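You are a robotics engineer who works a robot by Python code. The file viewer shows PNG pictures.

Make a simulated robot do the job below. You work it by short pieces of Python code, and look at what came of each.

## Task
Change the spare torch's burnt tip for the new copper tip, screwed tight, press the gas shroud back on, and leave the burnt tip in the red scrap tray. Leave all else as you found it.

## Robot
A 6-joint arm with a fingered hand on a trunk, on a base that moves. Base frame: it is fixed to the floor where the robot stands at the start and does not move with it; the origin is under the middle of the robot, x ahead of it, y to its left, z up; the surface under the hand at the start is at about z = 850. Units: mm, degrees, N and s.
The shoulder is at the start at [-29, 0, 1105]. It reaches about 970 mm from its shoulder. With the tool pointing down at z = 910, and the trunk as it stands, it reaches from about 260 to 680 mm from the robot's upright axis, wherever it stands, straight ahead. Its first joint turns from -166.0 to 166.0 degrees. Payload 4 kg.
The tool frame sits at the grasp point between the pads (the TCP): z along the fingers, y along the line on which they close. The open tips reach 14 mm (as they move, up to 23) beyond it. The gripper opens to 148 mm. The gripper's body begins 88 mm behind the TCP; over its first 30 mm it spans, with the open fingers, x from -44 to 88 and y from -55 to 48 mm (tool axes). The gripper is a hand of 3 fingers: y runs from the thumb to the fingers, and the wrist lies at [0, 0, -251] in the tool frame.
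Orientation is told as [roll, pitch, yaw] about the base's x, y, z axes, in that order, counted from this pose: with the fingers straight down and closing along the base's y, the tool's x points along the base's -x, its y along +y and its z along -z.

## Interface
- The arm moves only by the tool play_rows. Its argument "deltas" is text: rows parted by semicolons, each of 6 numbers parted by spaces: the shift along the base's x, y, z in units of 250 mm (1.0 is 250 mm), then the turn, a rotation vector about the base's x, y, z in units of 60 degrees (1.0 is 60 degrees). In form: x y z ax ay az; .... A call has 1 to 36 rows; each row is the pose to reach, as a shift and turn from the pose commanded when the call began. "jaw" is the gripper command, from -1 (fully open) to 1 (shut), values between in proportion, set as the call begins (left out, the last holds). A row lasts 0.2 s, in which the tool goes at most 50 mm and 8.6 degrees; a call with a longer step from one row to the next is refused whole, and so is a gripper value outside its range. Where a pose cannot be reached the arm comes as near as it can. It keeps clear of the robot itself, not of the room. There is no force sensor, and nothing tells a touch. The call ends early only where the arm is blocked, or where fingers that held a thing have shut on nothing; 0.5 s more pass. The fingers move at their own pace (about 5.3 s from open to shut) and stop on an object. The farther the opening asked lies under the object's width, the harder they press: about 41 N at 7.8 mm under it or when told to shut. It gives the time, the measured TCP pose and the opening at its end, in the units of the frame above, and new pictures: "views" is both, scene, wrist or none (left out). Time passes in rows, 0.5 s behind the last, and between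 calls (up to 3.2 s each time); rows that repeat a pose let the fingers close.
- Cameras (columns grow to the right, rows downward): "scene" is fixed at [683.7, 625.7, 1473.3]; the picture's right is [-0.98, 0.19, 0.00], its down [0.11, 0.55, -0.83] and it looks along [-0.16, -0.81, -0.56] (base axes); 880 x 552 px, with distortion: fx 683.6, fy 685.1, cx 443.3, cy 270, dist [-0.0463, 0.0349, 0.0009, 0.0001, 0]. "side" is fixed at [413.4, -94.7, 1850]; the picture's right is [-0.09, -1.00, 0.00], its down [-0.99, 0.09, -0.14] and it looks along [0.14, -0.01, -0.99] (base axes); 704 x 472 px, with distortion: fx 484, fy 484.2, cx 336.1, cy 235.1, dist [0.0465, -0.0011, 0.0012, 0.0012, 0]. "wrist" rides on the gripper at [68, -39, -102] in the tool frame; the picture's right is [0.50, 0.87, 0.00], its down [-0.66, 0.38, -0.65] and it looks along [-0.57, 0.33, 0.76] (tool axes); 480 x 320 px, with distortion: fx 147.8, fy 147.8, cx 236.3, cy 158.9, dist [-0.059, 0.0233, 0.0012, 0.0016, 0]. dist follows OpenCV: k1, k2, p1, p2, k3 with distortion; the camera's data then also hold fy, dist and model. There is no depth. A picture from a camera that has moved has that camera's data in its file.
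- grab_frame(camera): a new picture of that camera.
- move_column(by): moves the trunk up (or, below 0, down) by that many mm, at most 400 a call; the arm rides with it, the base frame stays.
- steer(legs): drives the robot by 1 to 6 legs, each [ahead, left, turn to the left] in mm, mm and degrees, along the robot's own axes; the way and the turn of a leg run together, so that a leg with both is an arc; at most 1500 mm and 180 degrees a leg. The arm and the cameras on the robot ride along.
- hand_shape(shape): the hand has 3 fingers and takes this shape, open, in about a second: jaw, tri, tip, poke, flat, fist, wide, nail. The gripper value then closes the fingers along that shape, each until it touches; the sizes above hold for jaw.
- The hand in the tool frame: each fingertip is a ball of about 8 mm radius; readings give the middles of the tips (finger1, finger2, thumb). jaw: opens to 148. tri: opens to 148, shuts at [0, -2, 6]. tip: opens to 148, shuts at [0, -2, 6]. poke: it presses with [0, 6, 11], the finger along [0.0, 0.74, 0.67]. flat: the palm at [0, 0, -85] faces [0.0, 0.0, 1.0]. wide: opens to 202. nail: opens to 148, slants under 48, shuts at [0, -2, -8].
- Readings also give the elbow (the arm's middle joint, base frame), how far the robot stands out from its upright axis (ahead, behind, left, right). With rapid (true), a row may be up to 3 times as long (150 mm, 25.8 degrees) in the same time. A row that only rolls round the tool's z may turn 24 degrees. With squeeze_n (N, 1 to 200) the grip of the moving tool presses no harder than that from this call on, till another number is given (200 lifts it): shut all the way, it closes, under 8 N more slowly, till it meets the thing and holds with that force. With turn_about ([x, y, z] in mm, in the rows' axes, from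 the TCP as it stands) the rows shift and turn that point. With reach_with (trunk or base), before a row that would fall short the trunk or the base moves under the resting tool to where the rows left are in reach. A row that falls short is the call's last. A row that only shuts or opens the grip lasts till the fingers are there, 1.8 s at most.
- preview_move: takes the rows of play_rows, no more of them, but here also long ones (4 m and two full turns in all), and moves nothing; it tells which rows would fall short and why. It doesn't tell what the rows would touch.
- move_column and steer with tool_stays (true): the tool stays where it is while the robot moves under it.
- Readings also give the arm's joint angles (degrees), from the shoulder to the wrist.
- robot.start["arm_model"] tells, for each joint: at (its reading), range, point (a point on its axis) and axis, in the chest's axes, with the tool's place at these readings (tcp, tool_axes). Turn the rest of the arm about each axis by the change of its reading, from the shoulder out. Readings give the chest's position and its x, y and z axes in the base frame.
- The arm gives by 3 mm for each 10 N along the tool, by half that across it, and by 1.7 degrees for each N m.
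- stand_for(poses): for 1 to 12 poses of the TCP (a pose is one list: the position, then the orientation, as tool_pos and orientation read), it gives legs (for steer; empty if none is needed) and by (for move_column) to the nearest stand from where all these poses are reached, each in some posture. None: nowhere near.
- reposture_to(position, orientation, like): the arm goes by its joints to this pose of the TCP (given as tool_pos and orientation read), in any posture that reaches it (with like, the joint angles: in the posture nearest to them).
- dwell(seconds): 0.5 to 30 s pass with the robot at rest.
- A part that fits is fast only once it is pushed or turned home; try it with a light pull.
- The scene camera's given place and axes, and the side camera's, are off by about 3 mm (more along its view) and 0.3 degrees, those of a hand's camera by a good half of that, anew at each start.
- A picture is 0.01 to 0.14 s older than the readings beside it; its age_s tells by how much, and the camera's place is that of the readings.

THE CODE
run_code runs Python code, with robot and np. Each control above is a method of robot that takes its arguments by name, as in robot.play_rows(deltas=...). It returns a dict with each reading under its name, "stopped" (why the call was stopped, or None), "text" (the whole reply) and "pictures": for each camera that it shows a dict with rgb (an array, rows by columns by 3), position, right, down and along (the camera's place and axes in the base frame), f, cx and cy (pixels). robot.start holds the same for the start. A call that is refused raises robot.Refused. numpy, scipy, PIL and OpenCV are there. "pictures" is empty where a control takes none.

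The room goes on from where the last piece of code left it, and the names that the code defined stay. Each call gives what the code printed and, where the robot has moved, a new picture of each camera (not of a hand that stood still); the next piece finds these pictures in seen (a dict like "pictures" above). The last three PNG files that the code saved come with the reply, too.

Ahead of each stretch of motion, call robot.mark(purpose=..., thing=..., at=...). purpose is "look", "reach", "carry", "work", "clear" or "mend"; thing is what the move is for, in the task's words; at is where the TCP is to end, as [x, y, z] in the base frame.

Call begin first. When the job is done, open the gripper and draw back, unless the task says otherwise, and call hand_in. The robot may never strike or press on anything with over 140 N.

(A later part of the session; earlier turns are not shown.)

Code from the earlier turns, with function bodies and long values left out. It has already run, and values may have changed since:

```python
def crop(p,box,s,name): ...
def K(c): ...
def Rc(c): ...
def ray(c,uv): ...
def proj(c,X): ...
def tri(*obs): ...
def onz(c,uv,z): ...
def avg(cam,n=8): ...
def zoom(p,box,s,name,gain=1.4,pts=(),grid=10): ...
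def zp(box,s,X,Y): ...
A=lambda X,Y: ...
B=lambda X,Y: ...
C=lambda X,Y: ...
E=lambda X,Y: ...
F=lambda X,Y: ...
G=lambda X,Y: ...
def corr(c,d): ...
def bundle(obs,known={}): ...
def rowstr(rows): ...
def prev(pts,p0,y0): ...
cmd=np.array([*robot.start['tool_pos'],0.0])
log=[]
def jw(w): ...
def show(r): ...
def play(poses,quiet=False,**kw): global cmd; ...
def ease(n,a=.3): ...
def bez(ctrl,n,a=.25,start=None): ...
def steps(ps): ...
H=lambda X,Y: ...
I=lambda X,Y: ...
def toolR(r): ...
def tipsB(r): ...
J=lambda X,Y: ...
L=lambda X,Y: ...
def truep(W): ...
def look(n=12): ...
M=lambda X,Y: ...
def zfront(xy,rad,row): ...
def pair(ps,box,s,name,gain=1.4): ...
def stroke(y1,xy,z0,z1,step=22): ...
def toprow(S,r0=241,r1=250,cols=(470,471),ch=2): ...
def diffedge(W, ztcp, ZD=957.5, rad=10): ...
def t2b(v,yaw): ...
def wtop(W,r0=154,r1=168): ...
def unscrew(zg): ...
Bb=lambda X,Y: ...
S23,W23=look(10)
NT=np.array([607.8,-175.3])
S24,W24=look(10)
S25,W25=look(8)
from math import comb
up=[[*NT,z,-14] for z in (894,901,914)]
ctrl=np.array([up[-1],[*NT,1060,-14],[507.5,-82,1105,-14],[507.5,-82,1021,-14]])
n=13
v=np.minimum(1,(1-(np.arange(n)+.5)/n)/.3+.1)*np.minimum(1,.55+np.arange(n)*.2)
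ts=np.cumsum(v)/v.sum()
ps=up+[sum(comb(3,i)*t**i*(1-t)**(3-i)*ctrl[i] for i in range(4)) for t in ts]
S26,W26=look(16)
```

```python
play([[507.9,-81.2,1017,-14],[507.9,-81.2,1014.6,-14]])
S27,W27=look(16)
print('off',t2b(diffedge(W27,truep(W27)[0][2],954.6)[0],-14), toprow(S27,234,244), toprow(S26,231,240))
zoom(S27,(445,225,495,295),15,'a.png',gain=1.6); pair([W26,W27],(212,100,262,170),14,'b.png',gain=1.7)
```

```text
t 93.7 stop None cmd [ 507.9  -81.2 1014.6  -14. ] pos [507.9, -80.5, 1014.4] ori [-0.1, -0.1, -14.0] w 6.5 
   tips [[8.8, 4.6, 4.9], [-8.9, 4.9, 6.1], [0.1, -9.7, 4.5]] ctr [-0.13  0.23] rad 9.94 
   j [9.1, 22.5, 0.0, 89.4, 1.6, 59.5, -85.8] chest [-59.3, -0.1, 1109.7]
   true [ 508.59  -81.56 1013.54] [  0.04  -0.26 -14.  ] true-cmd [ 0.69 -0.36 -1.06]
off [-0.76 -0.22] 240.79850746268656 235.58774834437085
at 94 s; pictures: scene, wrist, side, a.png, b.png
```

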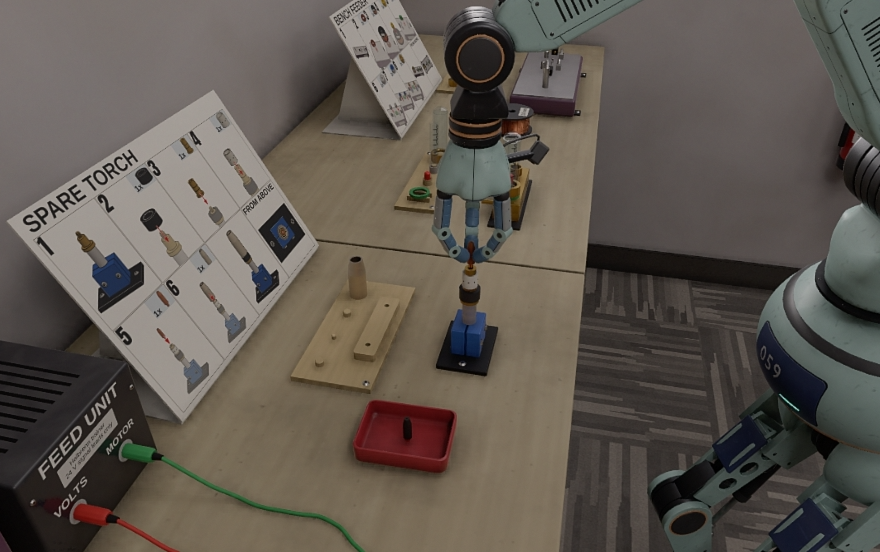

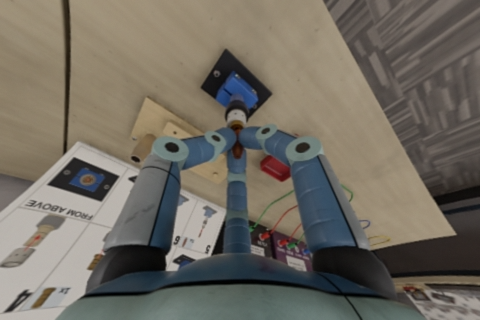

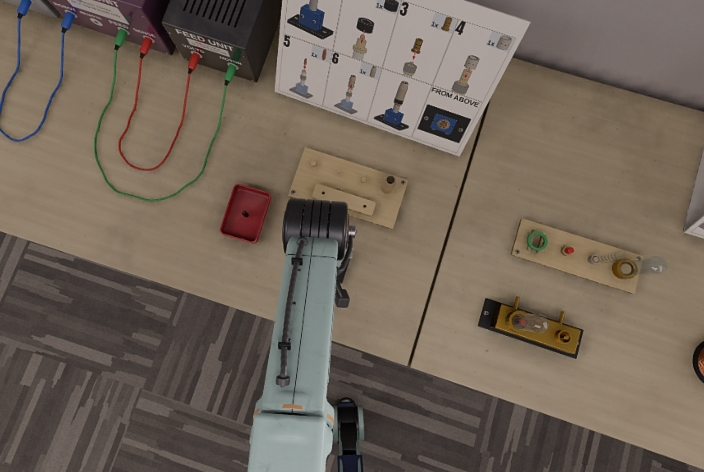

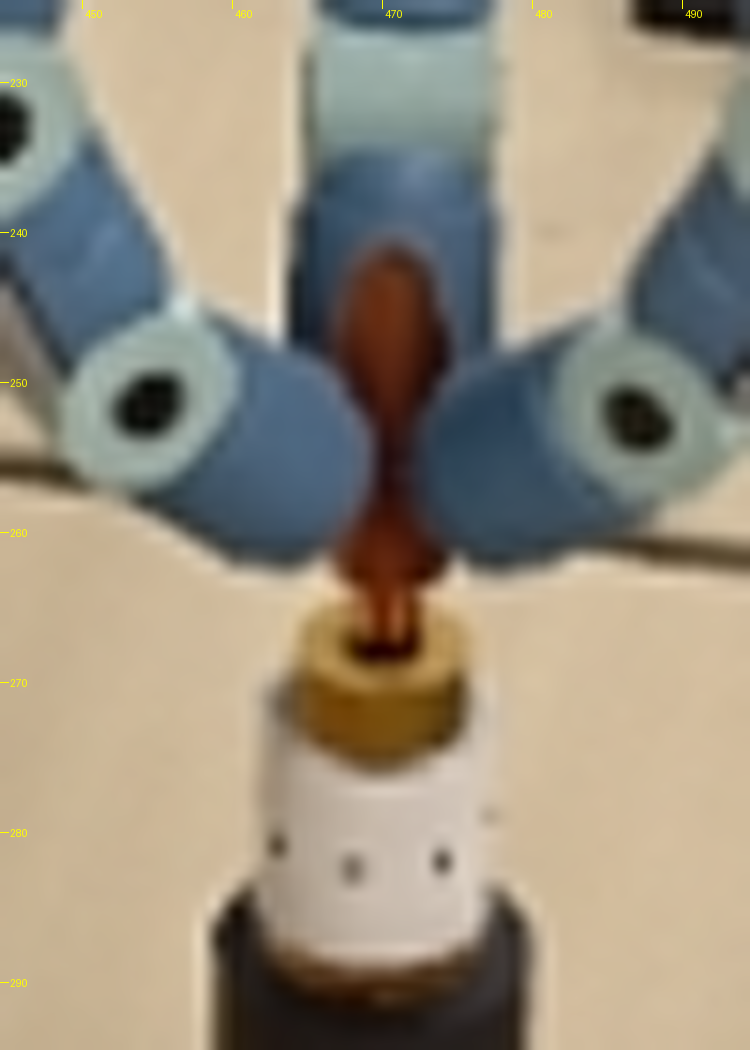

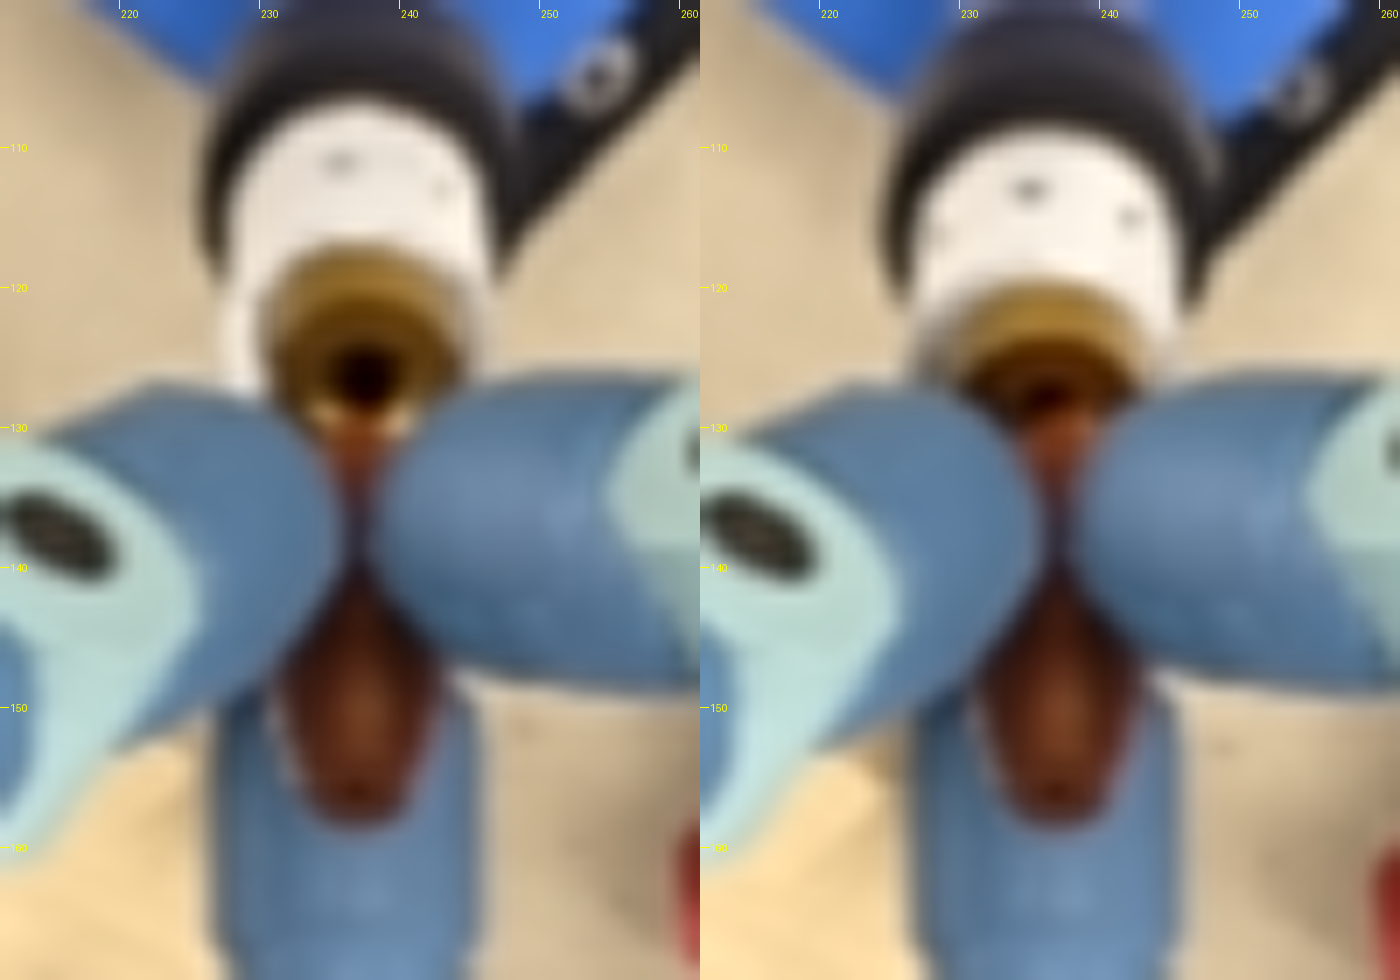

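```python
play([[508.0,-81.6,1012.6,-14],[508.0,-81.6,1010.8,-14],[508.0,-81.6,1009.2,-14]])
S28,W28=look(16)
print('off',t2b(diffedge(W28,truep(W28)[0][2],954.6)[0],-14), toprow(S28,237,247), wtop(W27,150,166),wtop(W28,150,166))
zoom(S28,(445,225,495,295),15,'a.png',gain=1.6); pair([W27,W28],(212,100,262,170),14,'b.png',gain=1.7)
```

```text
t 94.5 stop None cmd [ 508.   -81.6 1009.2  -14. ] pos [508.6, -81.1, 1010.7] ori [-0.1, -0.2, -14.0] w 6.8 
   tips [[8.8, 4.6, 4.9], [-8.9, 4.9, 6.1], [0.1, -9.7, 4.5]] ctr [-0.13  0.23] rad 9.94 
   j [9.1, 22.8, 0.0, 89.7, 1.6, 58.9, -85.9] chest [-59.5, -0.2, 1109.7]
   true [ 507.89  -81.66 1010.78] [  0.15  -0.23 -14.01] true-cmd [-0.11 -0.06  1.58]
off [-0.48  0.41] 242.95375722543352 158.30188157166575 158.2376108502869
at 95 s; pictures: scene, wrist, side, a.png, b.png
```

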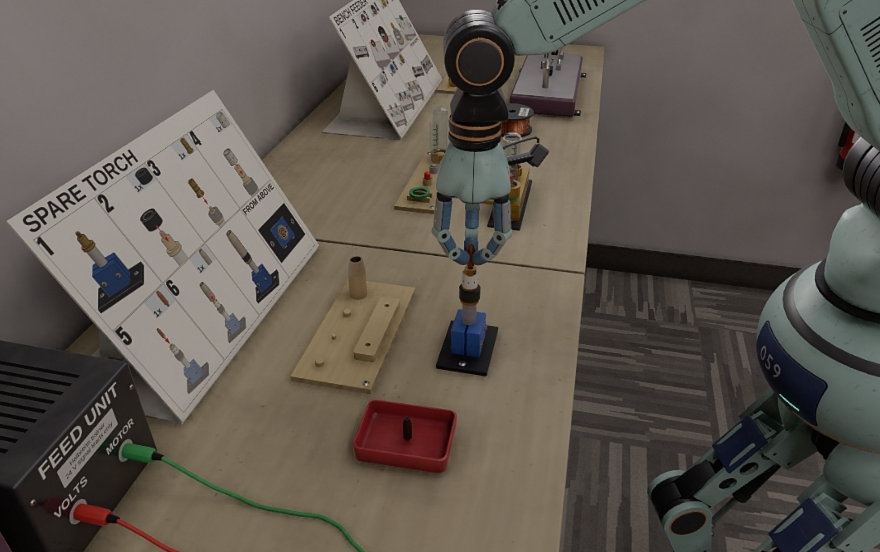

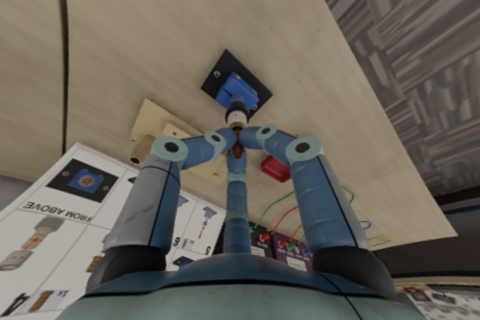

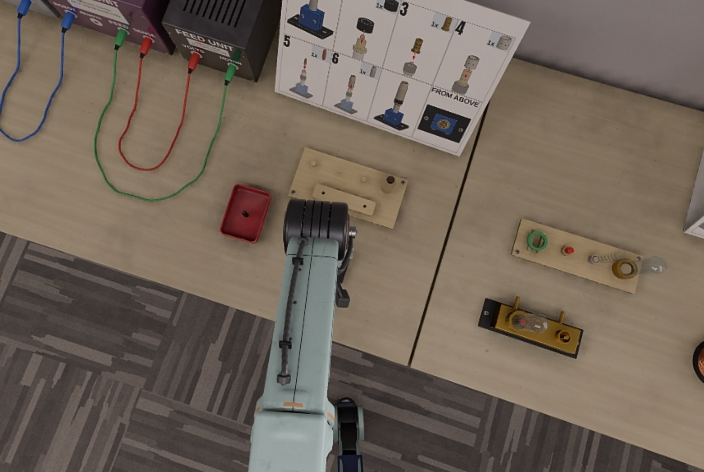

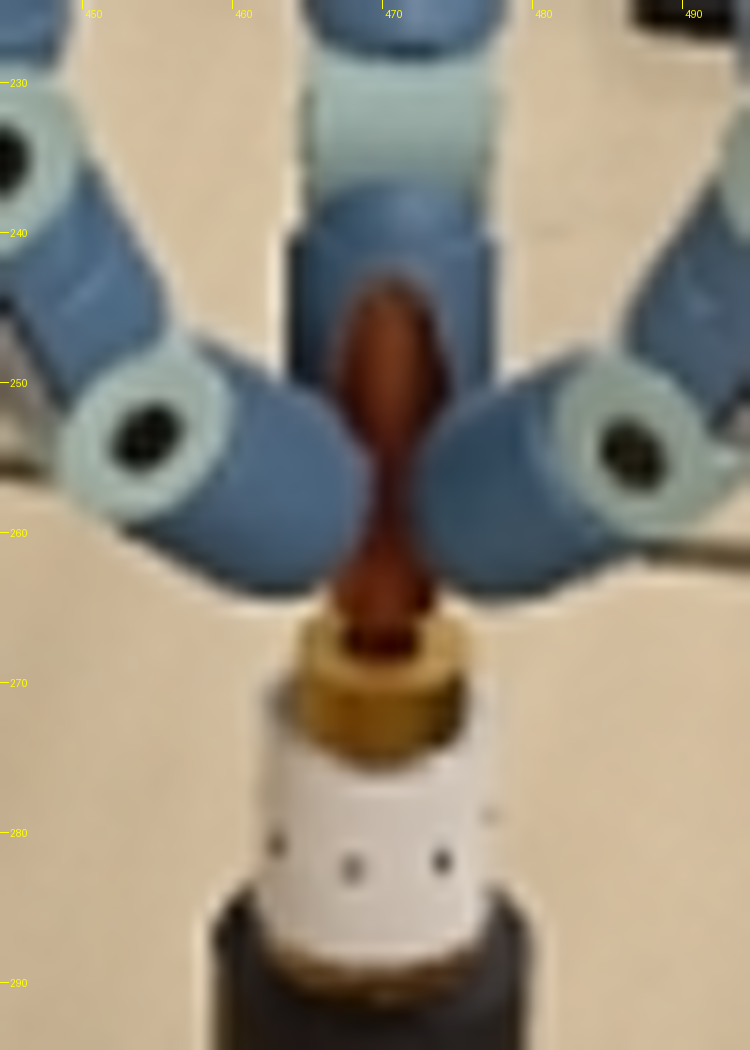

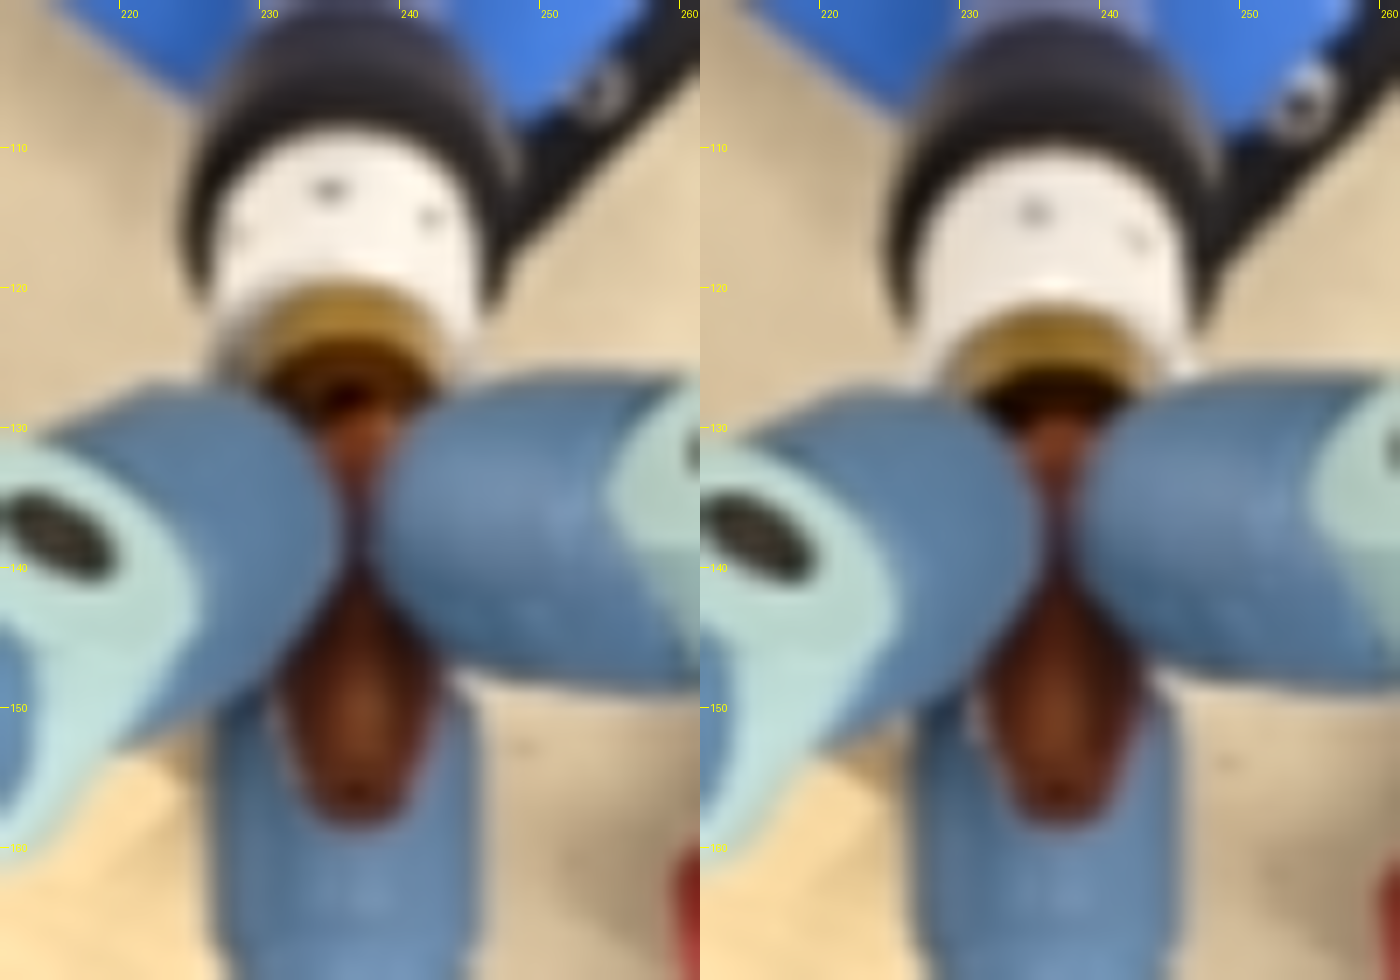

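```python
AX=np.array([507.8,-81.7])
robot.mark(purpose='work',thing='new copper tip',at=[*AX,1008])
play(stroke(-266,AX,1008.2,1008.2,18))
S29,W29=look(12)
print('off',t2b(diffedge(W29,truep(W29)[0][2],954.6)[0],-266), toprow(S29,239,248), wtop(W28,150,166),wtop(W29,150,166))
zoom(S29,(445,225,495,295),15,'a.png',gain=1.6); pair([W28,W29],(212,100,262,170),14,'b.png',gain=1.7)
```

```text
t 98.3 stop None cmd [ 507.8  -81.7 1008.2 -266. ] pos [509.0, -81.6, 1009.8] ori [0.0, -0.2, 93.5] w 7.2 
   tips [[8.8, 4.6, 4.9], [-8.9, 3.7, 4.4], [0.1, -9.7, 4.5]] ctr [0.16 0.06] rad 9.76 
   j [9.1, 22.9, 0.0, 89.6, 1.7, 58.9, 166.6] chest [-59.4, -0.1, 1109.7]
   true [ 507.2   -80.79 1010.45] [-0.02 -0.14 93.54] true-cmd [-0.6   0.91  2.25]
off [-0.41 -0.77] 243.46573604060913 158.2376108502869 153.22282608695653
at 98 s; pictures: scene, wrist, side, a.png, b.png
```

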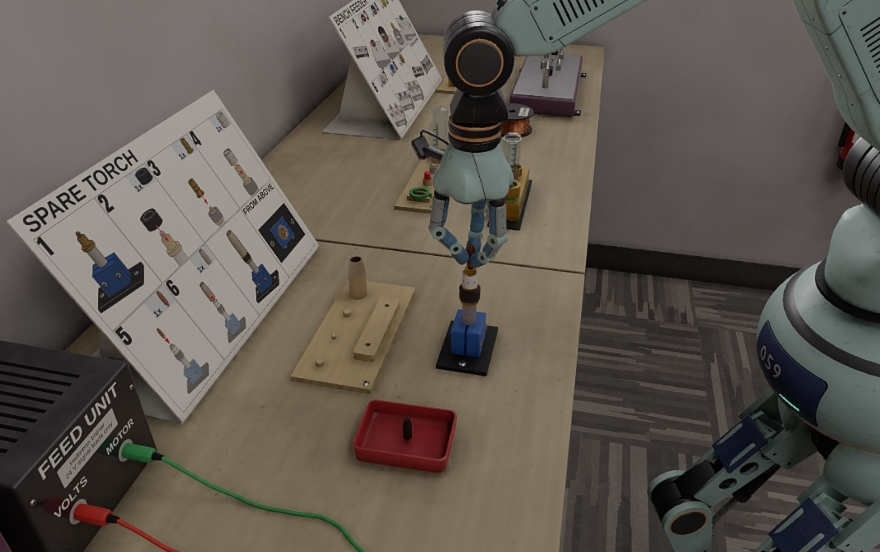

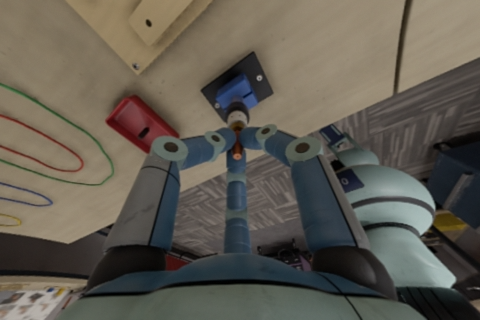

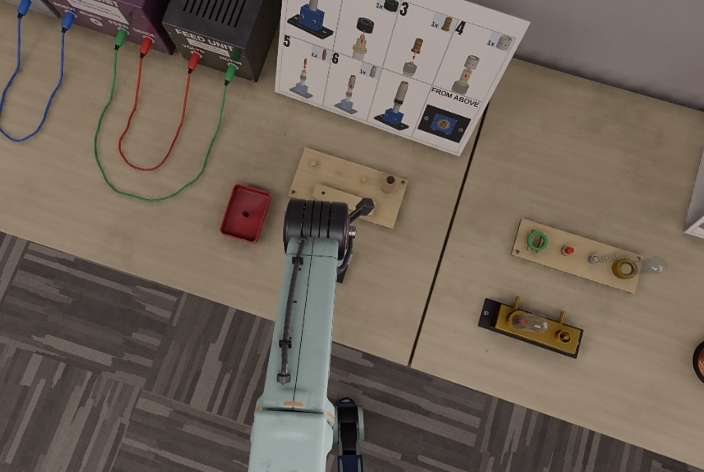

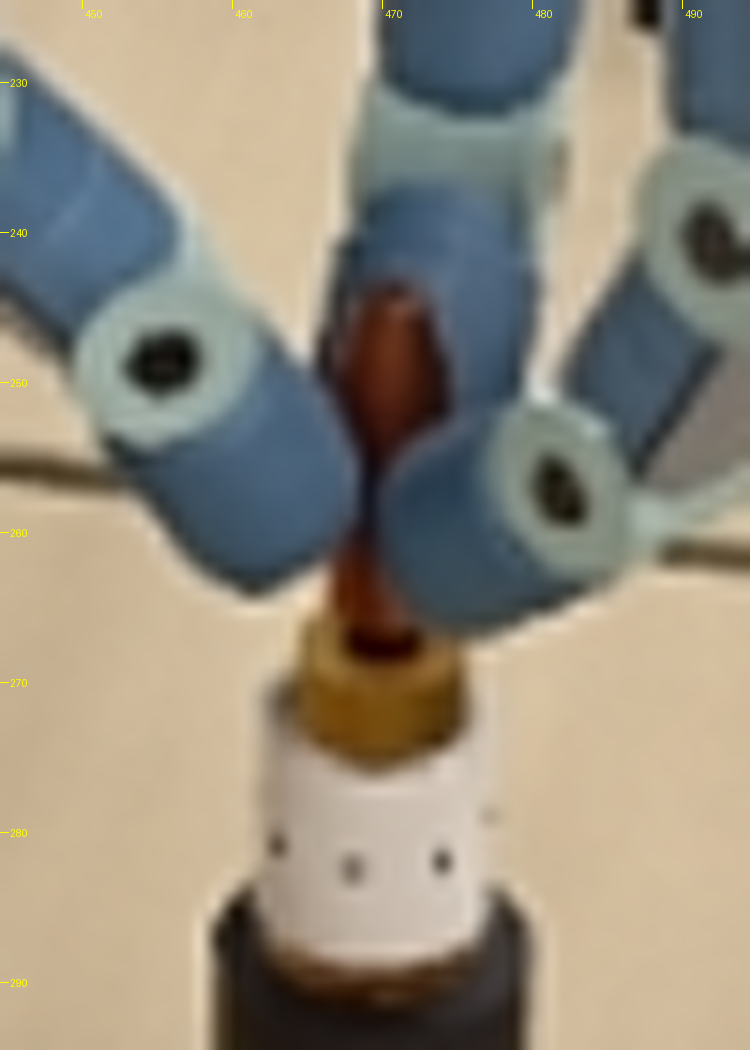

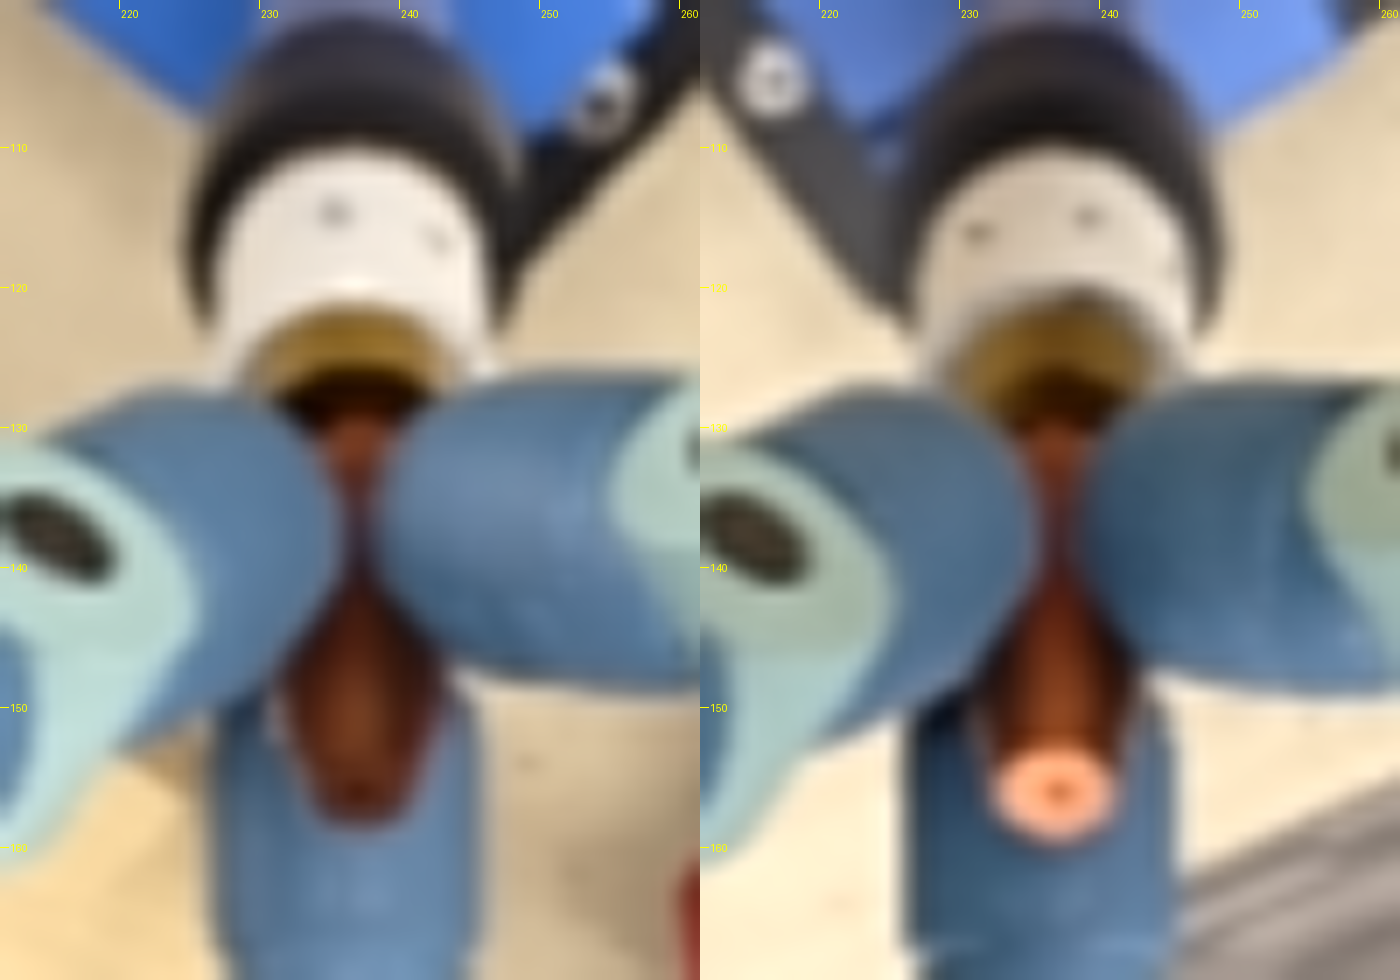

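```python
robot.mark(purpose='work',thing='new copper tip',at=[*AX,1013])
play([[*AX,1011,-266],[*AX,1013,-266]])
S30,W30=look(8)
print(toprow(S30,238,248))
pair([S29,S30],(445,225,495,295),12,'a.png',gain=1.6)
```

```text
t 98.8 stop None cmd [ 507.8  -81.7 1013.  -266. ] pos [507.9, -81.4, 1009.7] ori [0.0, -0.2, 93.6] w 7.2 
   tips [[8.8, 4.6, 4.9], [-9.1, 4.9, 5.7], [0.1, -9.7, 4.5]] ctr [-0.22  0.29] rad 10.00 
   j [9.0, 22.8, 0.0, 89.5, 1.6, 59.3, 166.5] chest [-58.8, -0.4, 1109.6]
   true [ 507.71  -80.03 1011.44] [ 0.02 -0.11 93.65] true-cmd [-0.09  1.67 -1.56]
243.71226415094338
at 99 s; pictures: scene, wrist, side, a.png
```

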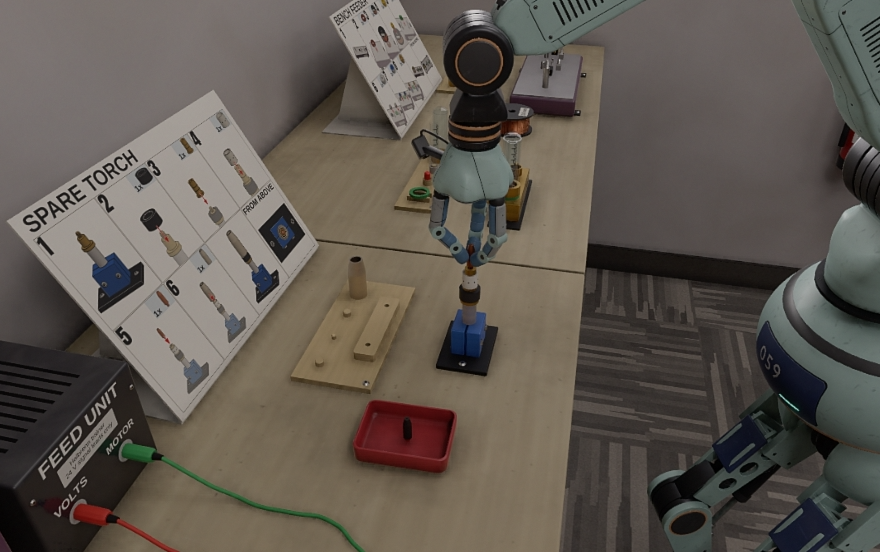

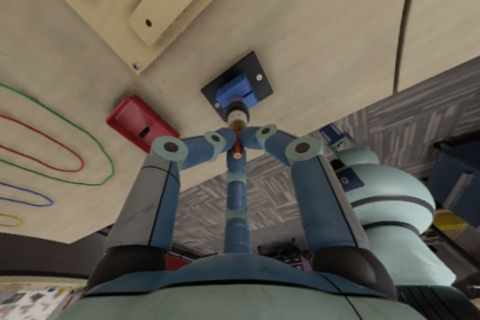

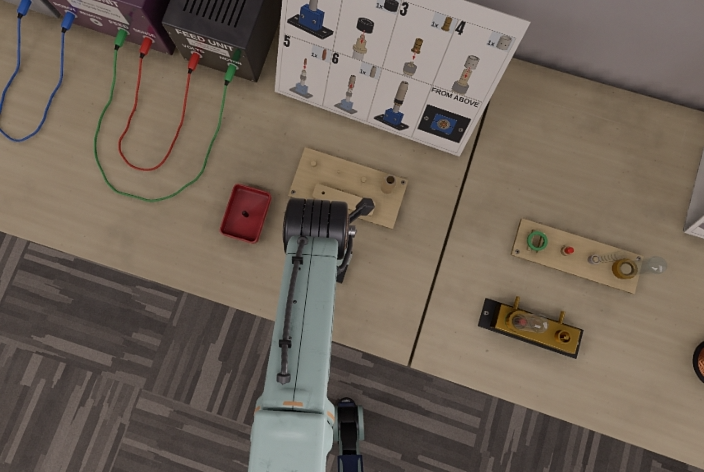

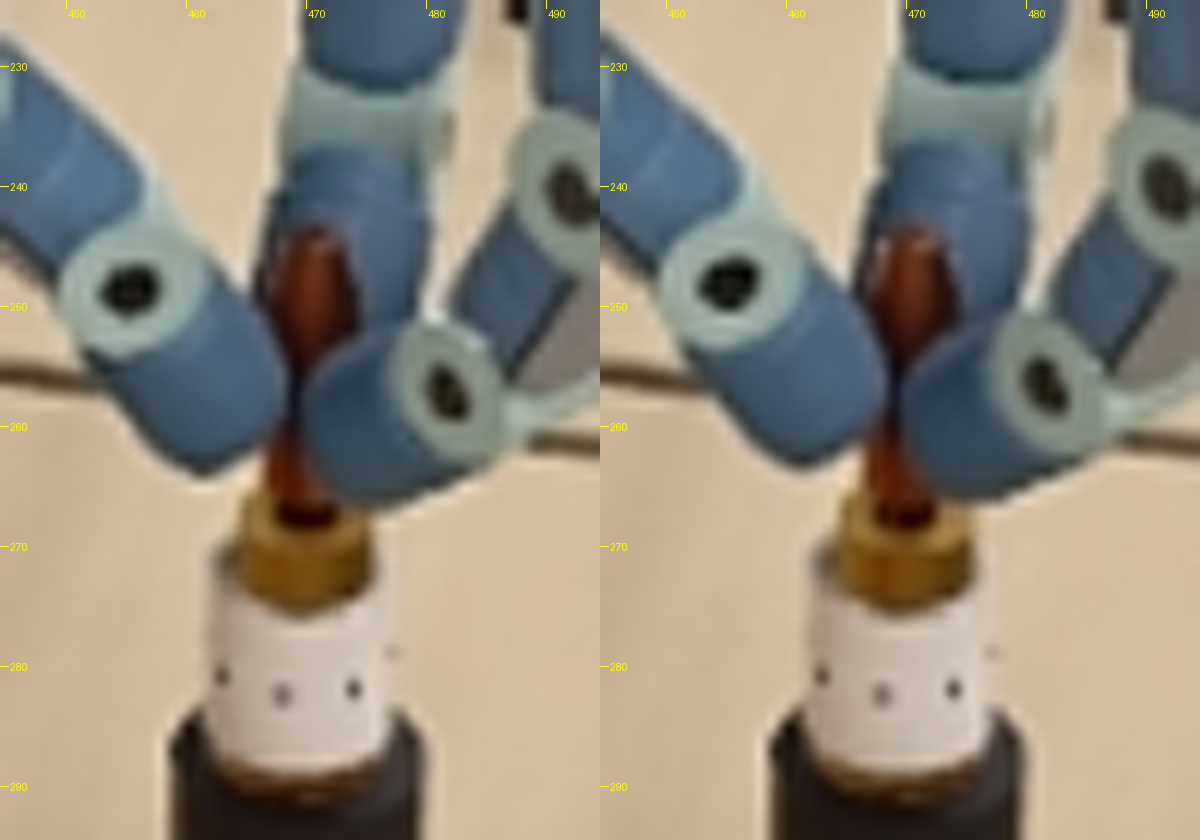

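```python
def rewind(zg,y=64):
    robot.mark(purpose='reach',thing='new copper tip',at=[*AX,zg])
    p=cmd.copy(); p[2]=min(p[2],zg+1.5)
    ps=stroke(y,AX,zg,zg,23.5); ps[0][2]=zg
    play([p]+ps,jaw=jw(20))
    S,W=look(6); print('   top',toprow(S,240,249),'off',t2b(diffedge(W,truep(W)[0][2],954.6)[0],y))
    return S,W
def screw(zg):
    S,W=rewind(zg)
    play([cmd.copy()],jaw=1,squeeze_n=12)
    Sa,Wa=look(6)
    robot.mark(purpose='work',thing='new copper tip',at=[*AX,zg-1])
    r=play(stroke(-266,AX,zg-1,zg-1,22))
    Sb,Wb=look(8); print('   top',toprow(Sb,240,249))
    pair([Wa,Wb],(200,100,275,185),9,'a.png',1.5); pair([S,Sb],(435,225,505,310),9,'b.png',1.7)
    return S,Sb,Wb,r
o1=screw(1008.5)
if o1[3]['gripper_width']>3 and toprow(o1[1],240,249)>243.9: o2=screw(1007.5)
```

```text
t 103.1 stop None cmd [ 507.8  -81.7 1008.5   64. ] pos [509.2, -80.5, 1008.1] ori [-0.2, -0.2, 63.9] w 20.4 
   tips [[14.8, 9.1, 6.4], [-14.8, 7.9, 6.4], [0.6, -18.1, 5.9]] ctr [ 0.37 -0.67] rad 17.43 
   j [9.1, 23.0, 0.0, 89.7, 1.7, 58.6, -163.8] chest [-59.4, -0.1, 1109.7]
   true [ 507.65  -82.02 1009.78] [-0.11 -0.22 63.89] true-cmd [-0.15 -0.32  1.28]
   top 245.57094594594594 off [-1.13 -0.1 ]
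t 104.4 stop None cmd [ 507.8  -81.7 1008.5   64. ] pos [506.2, -80.3, 1007.6] ori [0.0, -0.2, 63.9] w 6.7 
   tips [[8.0, 5.1, 6.4], [-9.0, 5.4, 6.1], [0.5, -10.6, 4.5]] ctr [-0.6  -0.43] rad 10.23 
   j [9.1, 23.1, 0.0, 89.6, 1.7, 58.8, -163.7] chest [-59.3, 0.0, 1109.6]
   true [ 507.12  -80.77 1007.21] [ 0.11 -0.2  63.8 ] true-cmd [-0.68  0.93 -1.29]
t 108.5 stop None cmd [ 507.8  -81.7 1007.5 -266. ] pos [506.0, -80.3, 1007.2] ori [0.0, -0.2, 94.1] w 6.3 
   tips [[8.0, 5.1, 6.4], [-9.0, 5.4, 6.1], [0.5, -10.6, 4.5]] ctr [-0.6  -0.43] rad 10.23 
   j [9.1, 23.1, 0.0, 89.7, 1.9, 58.7, 165.8] chest [-59.0, -0.1, 1109.7]
   true [ 506.45  -80.48 1007.38] [ 0.06 -0.2  94.05] true-cmd [-1.35  1.22 -0.12]
   top 244.70562130177515
t 113.3 stop None cmd [ 507.8  -81.7 1007.5   64. ] pos [508.0, -81.3, 1006.8] ori [-0.3, 0.0, 64.0] w 20.0 
   tips [[15.8, 9.1, 6.0], [-15.9, 9.4, 6.5], [-0.4, -18.3, 5.8]] ctr [-0.14  0.03] rad 18.34 
   j [9.0, 23.0, 0.0, 89.9, 1.5, 58.5, -163.7] chest [-59.1, -0.1, 1109.7]
   true [ 508.39  -81.52 1006.9 ] [-0.2   0.05 63.89] true-cmd [ 0.59  0.18 -0.6 ]
   top 246.2392418032787 off [-0.44 -0.63]
t 114.4 stop None cmd [ 507.8  -81.7 1007.5   64. ] pos [508.0, -81.5, 1006.6] ori [-0.2, 0.1, 63.8] w 5.4 
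   tips [[9.5, 5.1, 5.9], [-10.5, 6.0, 5.0], [0.6, -10.5, 5.9]] ctr [-0.72  0.59] rad 11.17 
   j [9.1, 23.0, 0.0, 89.9, 1.5, 58.4, -163.5] chest [-59.1, -0.2, 1109.7]
   true [ 507.43  -81.57 1007.18] [-0.13 -0.05 63.69] true-cmd [-0.37  0.13 -0.32]
t 118.5 stop None cmd [ 507.8  -81.7 1006.5 -266. ] pos [508.5, -81.0, 1005.2] ori [0.0, -0.3, 93.6] w 5.4 
   tips [[9.5, 5.1, 5.9], [-10.5, 6.0, 5.0], [0.6, -10.5, 5.9]] ctr [-0.72  0.59] rad 11.17 
   j [9.1, 23.2, 0.0, 89.7, 1.8, 58.8, 166.4] chest [-58.8, -1.2, 1110.3]
   true [ 506.98  -80.7  1006.91] [ 0.17 -0.33 93.58] true-cmd [-0.82  1.    0.41]
   top 245.03917910447763
at 118 s; pictures: scene, wrist, side, a.png, b.png
```

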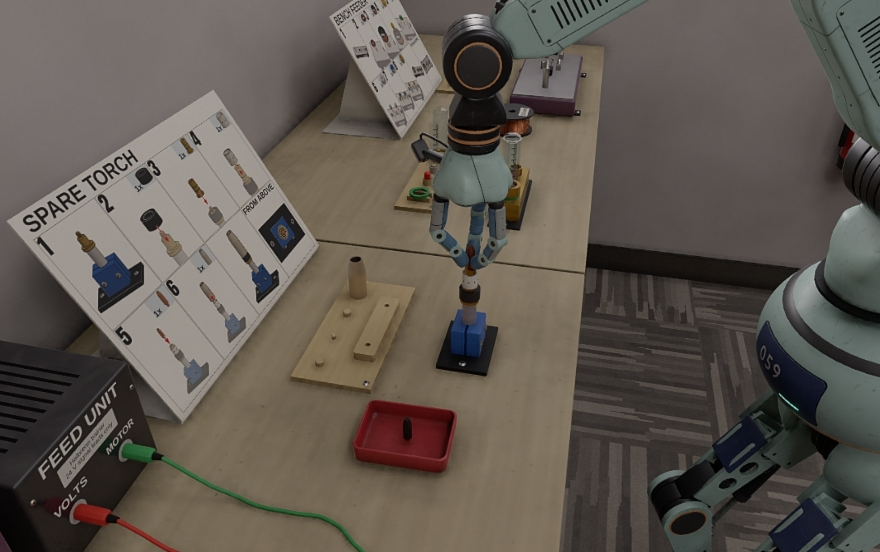

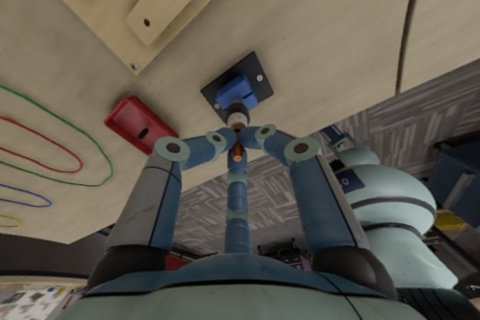

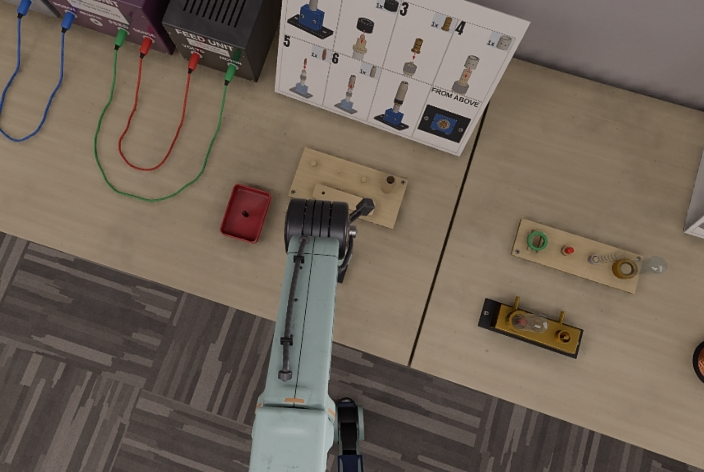

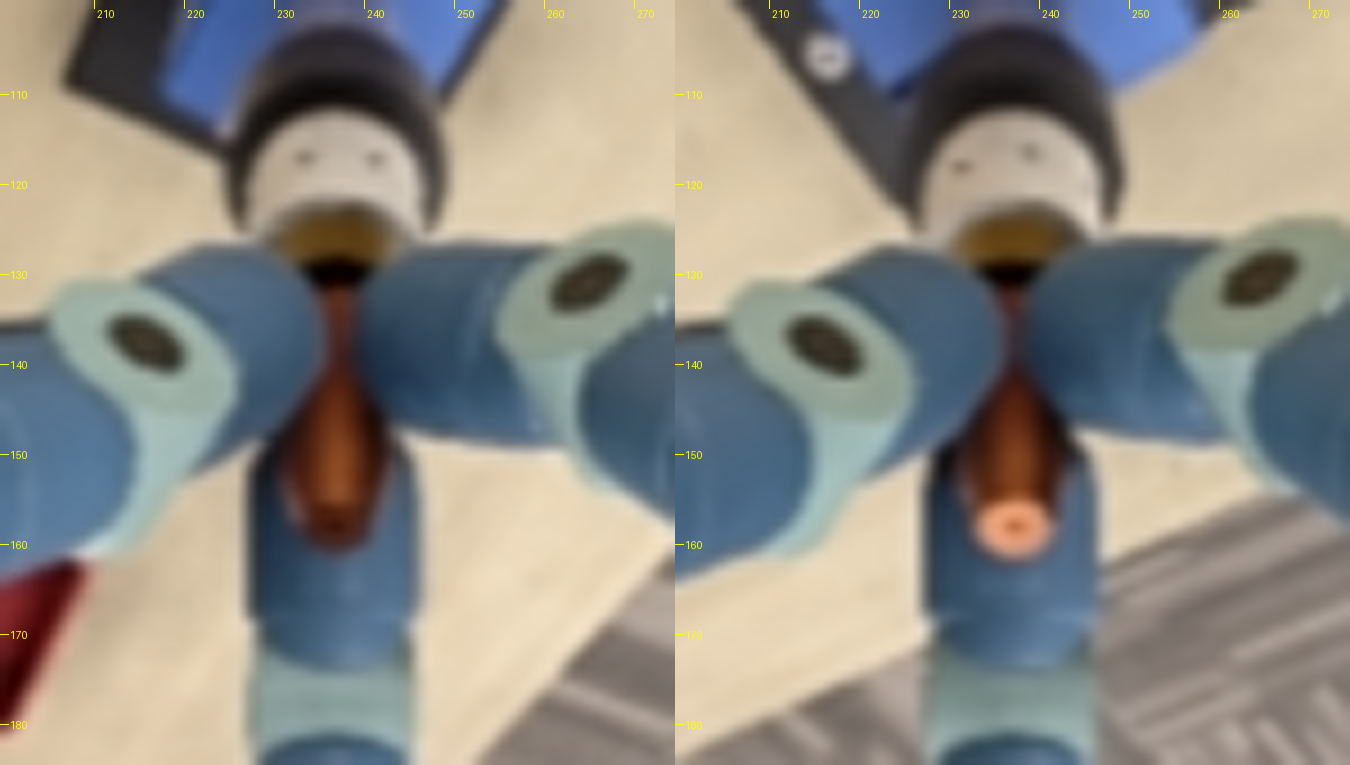

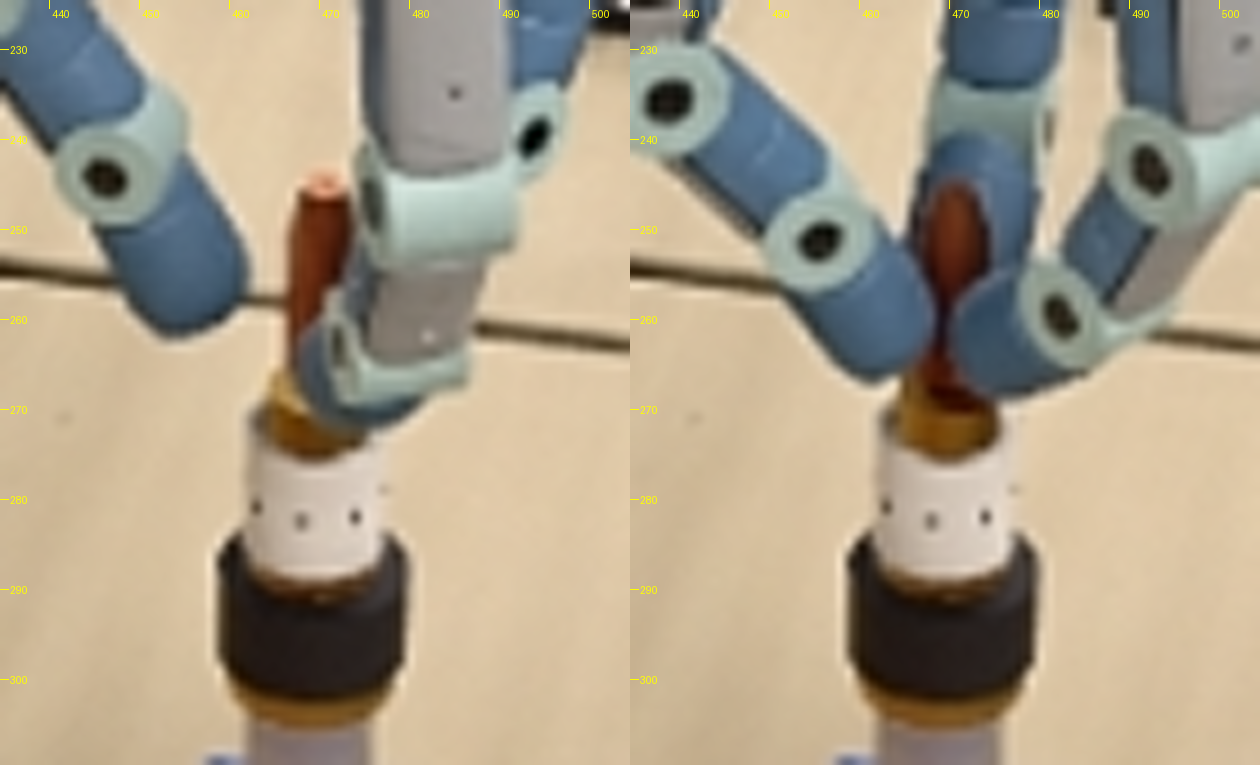

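```python
o3=screw(1006.6)
if o3[3]['gripper_width']>3 and toprow(o3[1],240,249)<246.0: o4=screw(1005.6)
```

```text
t 123.5 stop None cmd [ 507.8  -81.7 1006.6   64. ] pos [508.4, -81.5, 1005.7] ori [0.1, 0.0, 64.0] w 19.8 
   tips [[16.6, 9.1, 6.2], [-14.8, 9.4, 4.2], [0.1, -17.9, 6.6]] ctr [0.81 0.21] rad 18.12 
   j [9.1, 23.3, 0.0, 89.5, 1.6, 58.9, -164.0] chest [-58.5, -1.2, 1109.6]
   true [ 507.74  -81.17 1006.98] [ 0.15 -0.06 64.09] true-cmd [-0.06  0.53  0.38]
   top 246.67528735632183 off [-0.56  0.03]
t 124.9 stop None cmd [ 507.8  -81.7 1006.6   64. ] pos [508.3, -81.5, 1005.0] ori [0.2, 0.0, 63.9] w 5.8 
   tips [[9.0, 5.6, 6.6], [-9.9, 4.6, 6.0], [0.3, -9.3, 5.6]] ctr [-0.23  1.  ] rad 10.32 
   j [9.1, 23.3, 0.0, 89.6, 1.6, 58.8, -163.9] chest [-58.4, -1.2, 1109.6]
   true [ 507.02  -81.78 1005.59] [ 0.09 -0.02 64.  ] true-cmd [-0.78 -0.08 -1.01]
t 129.5 stop None cmd [ 507.8  -81.7 1005.6 -266. ] pos [508.5, -81.2, 1004.8] ori [0.0, -0.1, 94.1] w 5.4 
   tips [[9.0, 5.6, 6.6], [-9.6, 6.0, 5.8], [0.3, -9.3, 5.6]] ctr [-0.4  1.1] rad 10.42 
   j [9.2, 23.1, 0.0, 89.9, 1.8, 58.5, 165.8] chest [-57.5, 0.6, 1110.5]
   true [ 507.66  -81.71 1005.35] [-0.03 -0.31 94.09] true-cmd [-0.14 -0.01 -0.25]
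   top 245.92021276595744
t 134.9 stop None cmd [ 507.8  -81.7 1005.6   64. ] pos [507.9, -81.8, 1003.6] ori [0.1, 0.1, 63.9] w 20.2 
   tips [[16.0, 9.2, 5.3], [-14.7, 9.1, 6.6], [-0.1, -18.0, 6.3]] ctr [ 0.68 -0.1 ] rad 17.92 
   j [9.1, 23.4, 0.0, 89.7, 1.6, 58.6, -163.6] chest [-59.3, -0.4, 1109.0]
   true [ 507.59  -81.68 1004.93] [ 0.18 -0.09 63.74] true-cmd [-0.21  0.02 -0.67]
   top 247.21266233766235 off [-0.71 -0.61]
t 136.2 stop None cmd [ 507.8  -81.7 1005.6   64. ] pos [508.4, -82.0, 1003.2] ori [0.1, 0.1, 63.8] w 5.6 
   tips [[8.9, 6.1, 5.3], [-8.7, 5.2, 5.7], [-0.7, -9.7, 5.9]] ctr [0.36 0.47] rad 10.23 
   j [9.1, 23.4, 0.0, 89.6, 1.6, 58.6, -163.6] chest [-59.2, -0.5, 1109.0]
   true [ 508.14  -81.88 1004.53] [ 0.17 -0.09 63.72] true-cmd [ 0.34 -0.18 -1.07]
t 140.6 stop None cmd [ 507.8  -81.7 1004.6 -266. ] pos [509.7, -80.4, 1003.7] ori [-0.1, 0.1, 94.2] w 5.5 
   tips [[9.6, 5.4, 5.5], [-9.3, 4.8, 5.0], [0.2, -10.1, 6.2]] ctr [0.3  0.44] rad 10.54 
   j [9.0, 23.3, 0.0, 90.0, 1.5, 58.1, 166.2] chest [-59.0, -0.5, 1109.0]
   true [ 508.1   -80.31 1003.84] [-0.1   0.08 94.12] true-cmd [ 0.3   1.39 -0.76]
   top 246.29936305732485
at 141 s; pictures: scene, wrist, side, a.png, b.png
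```

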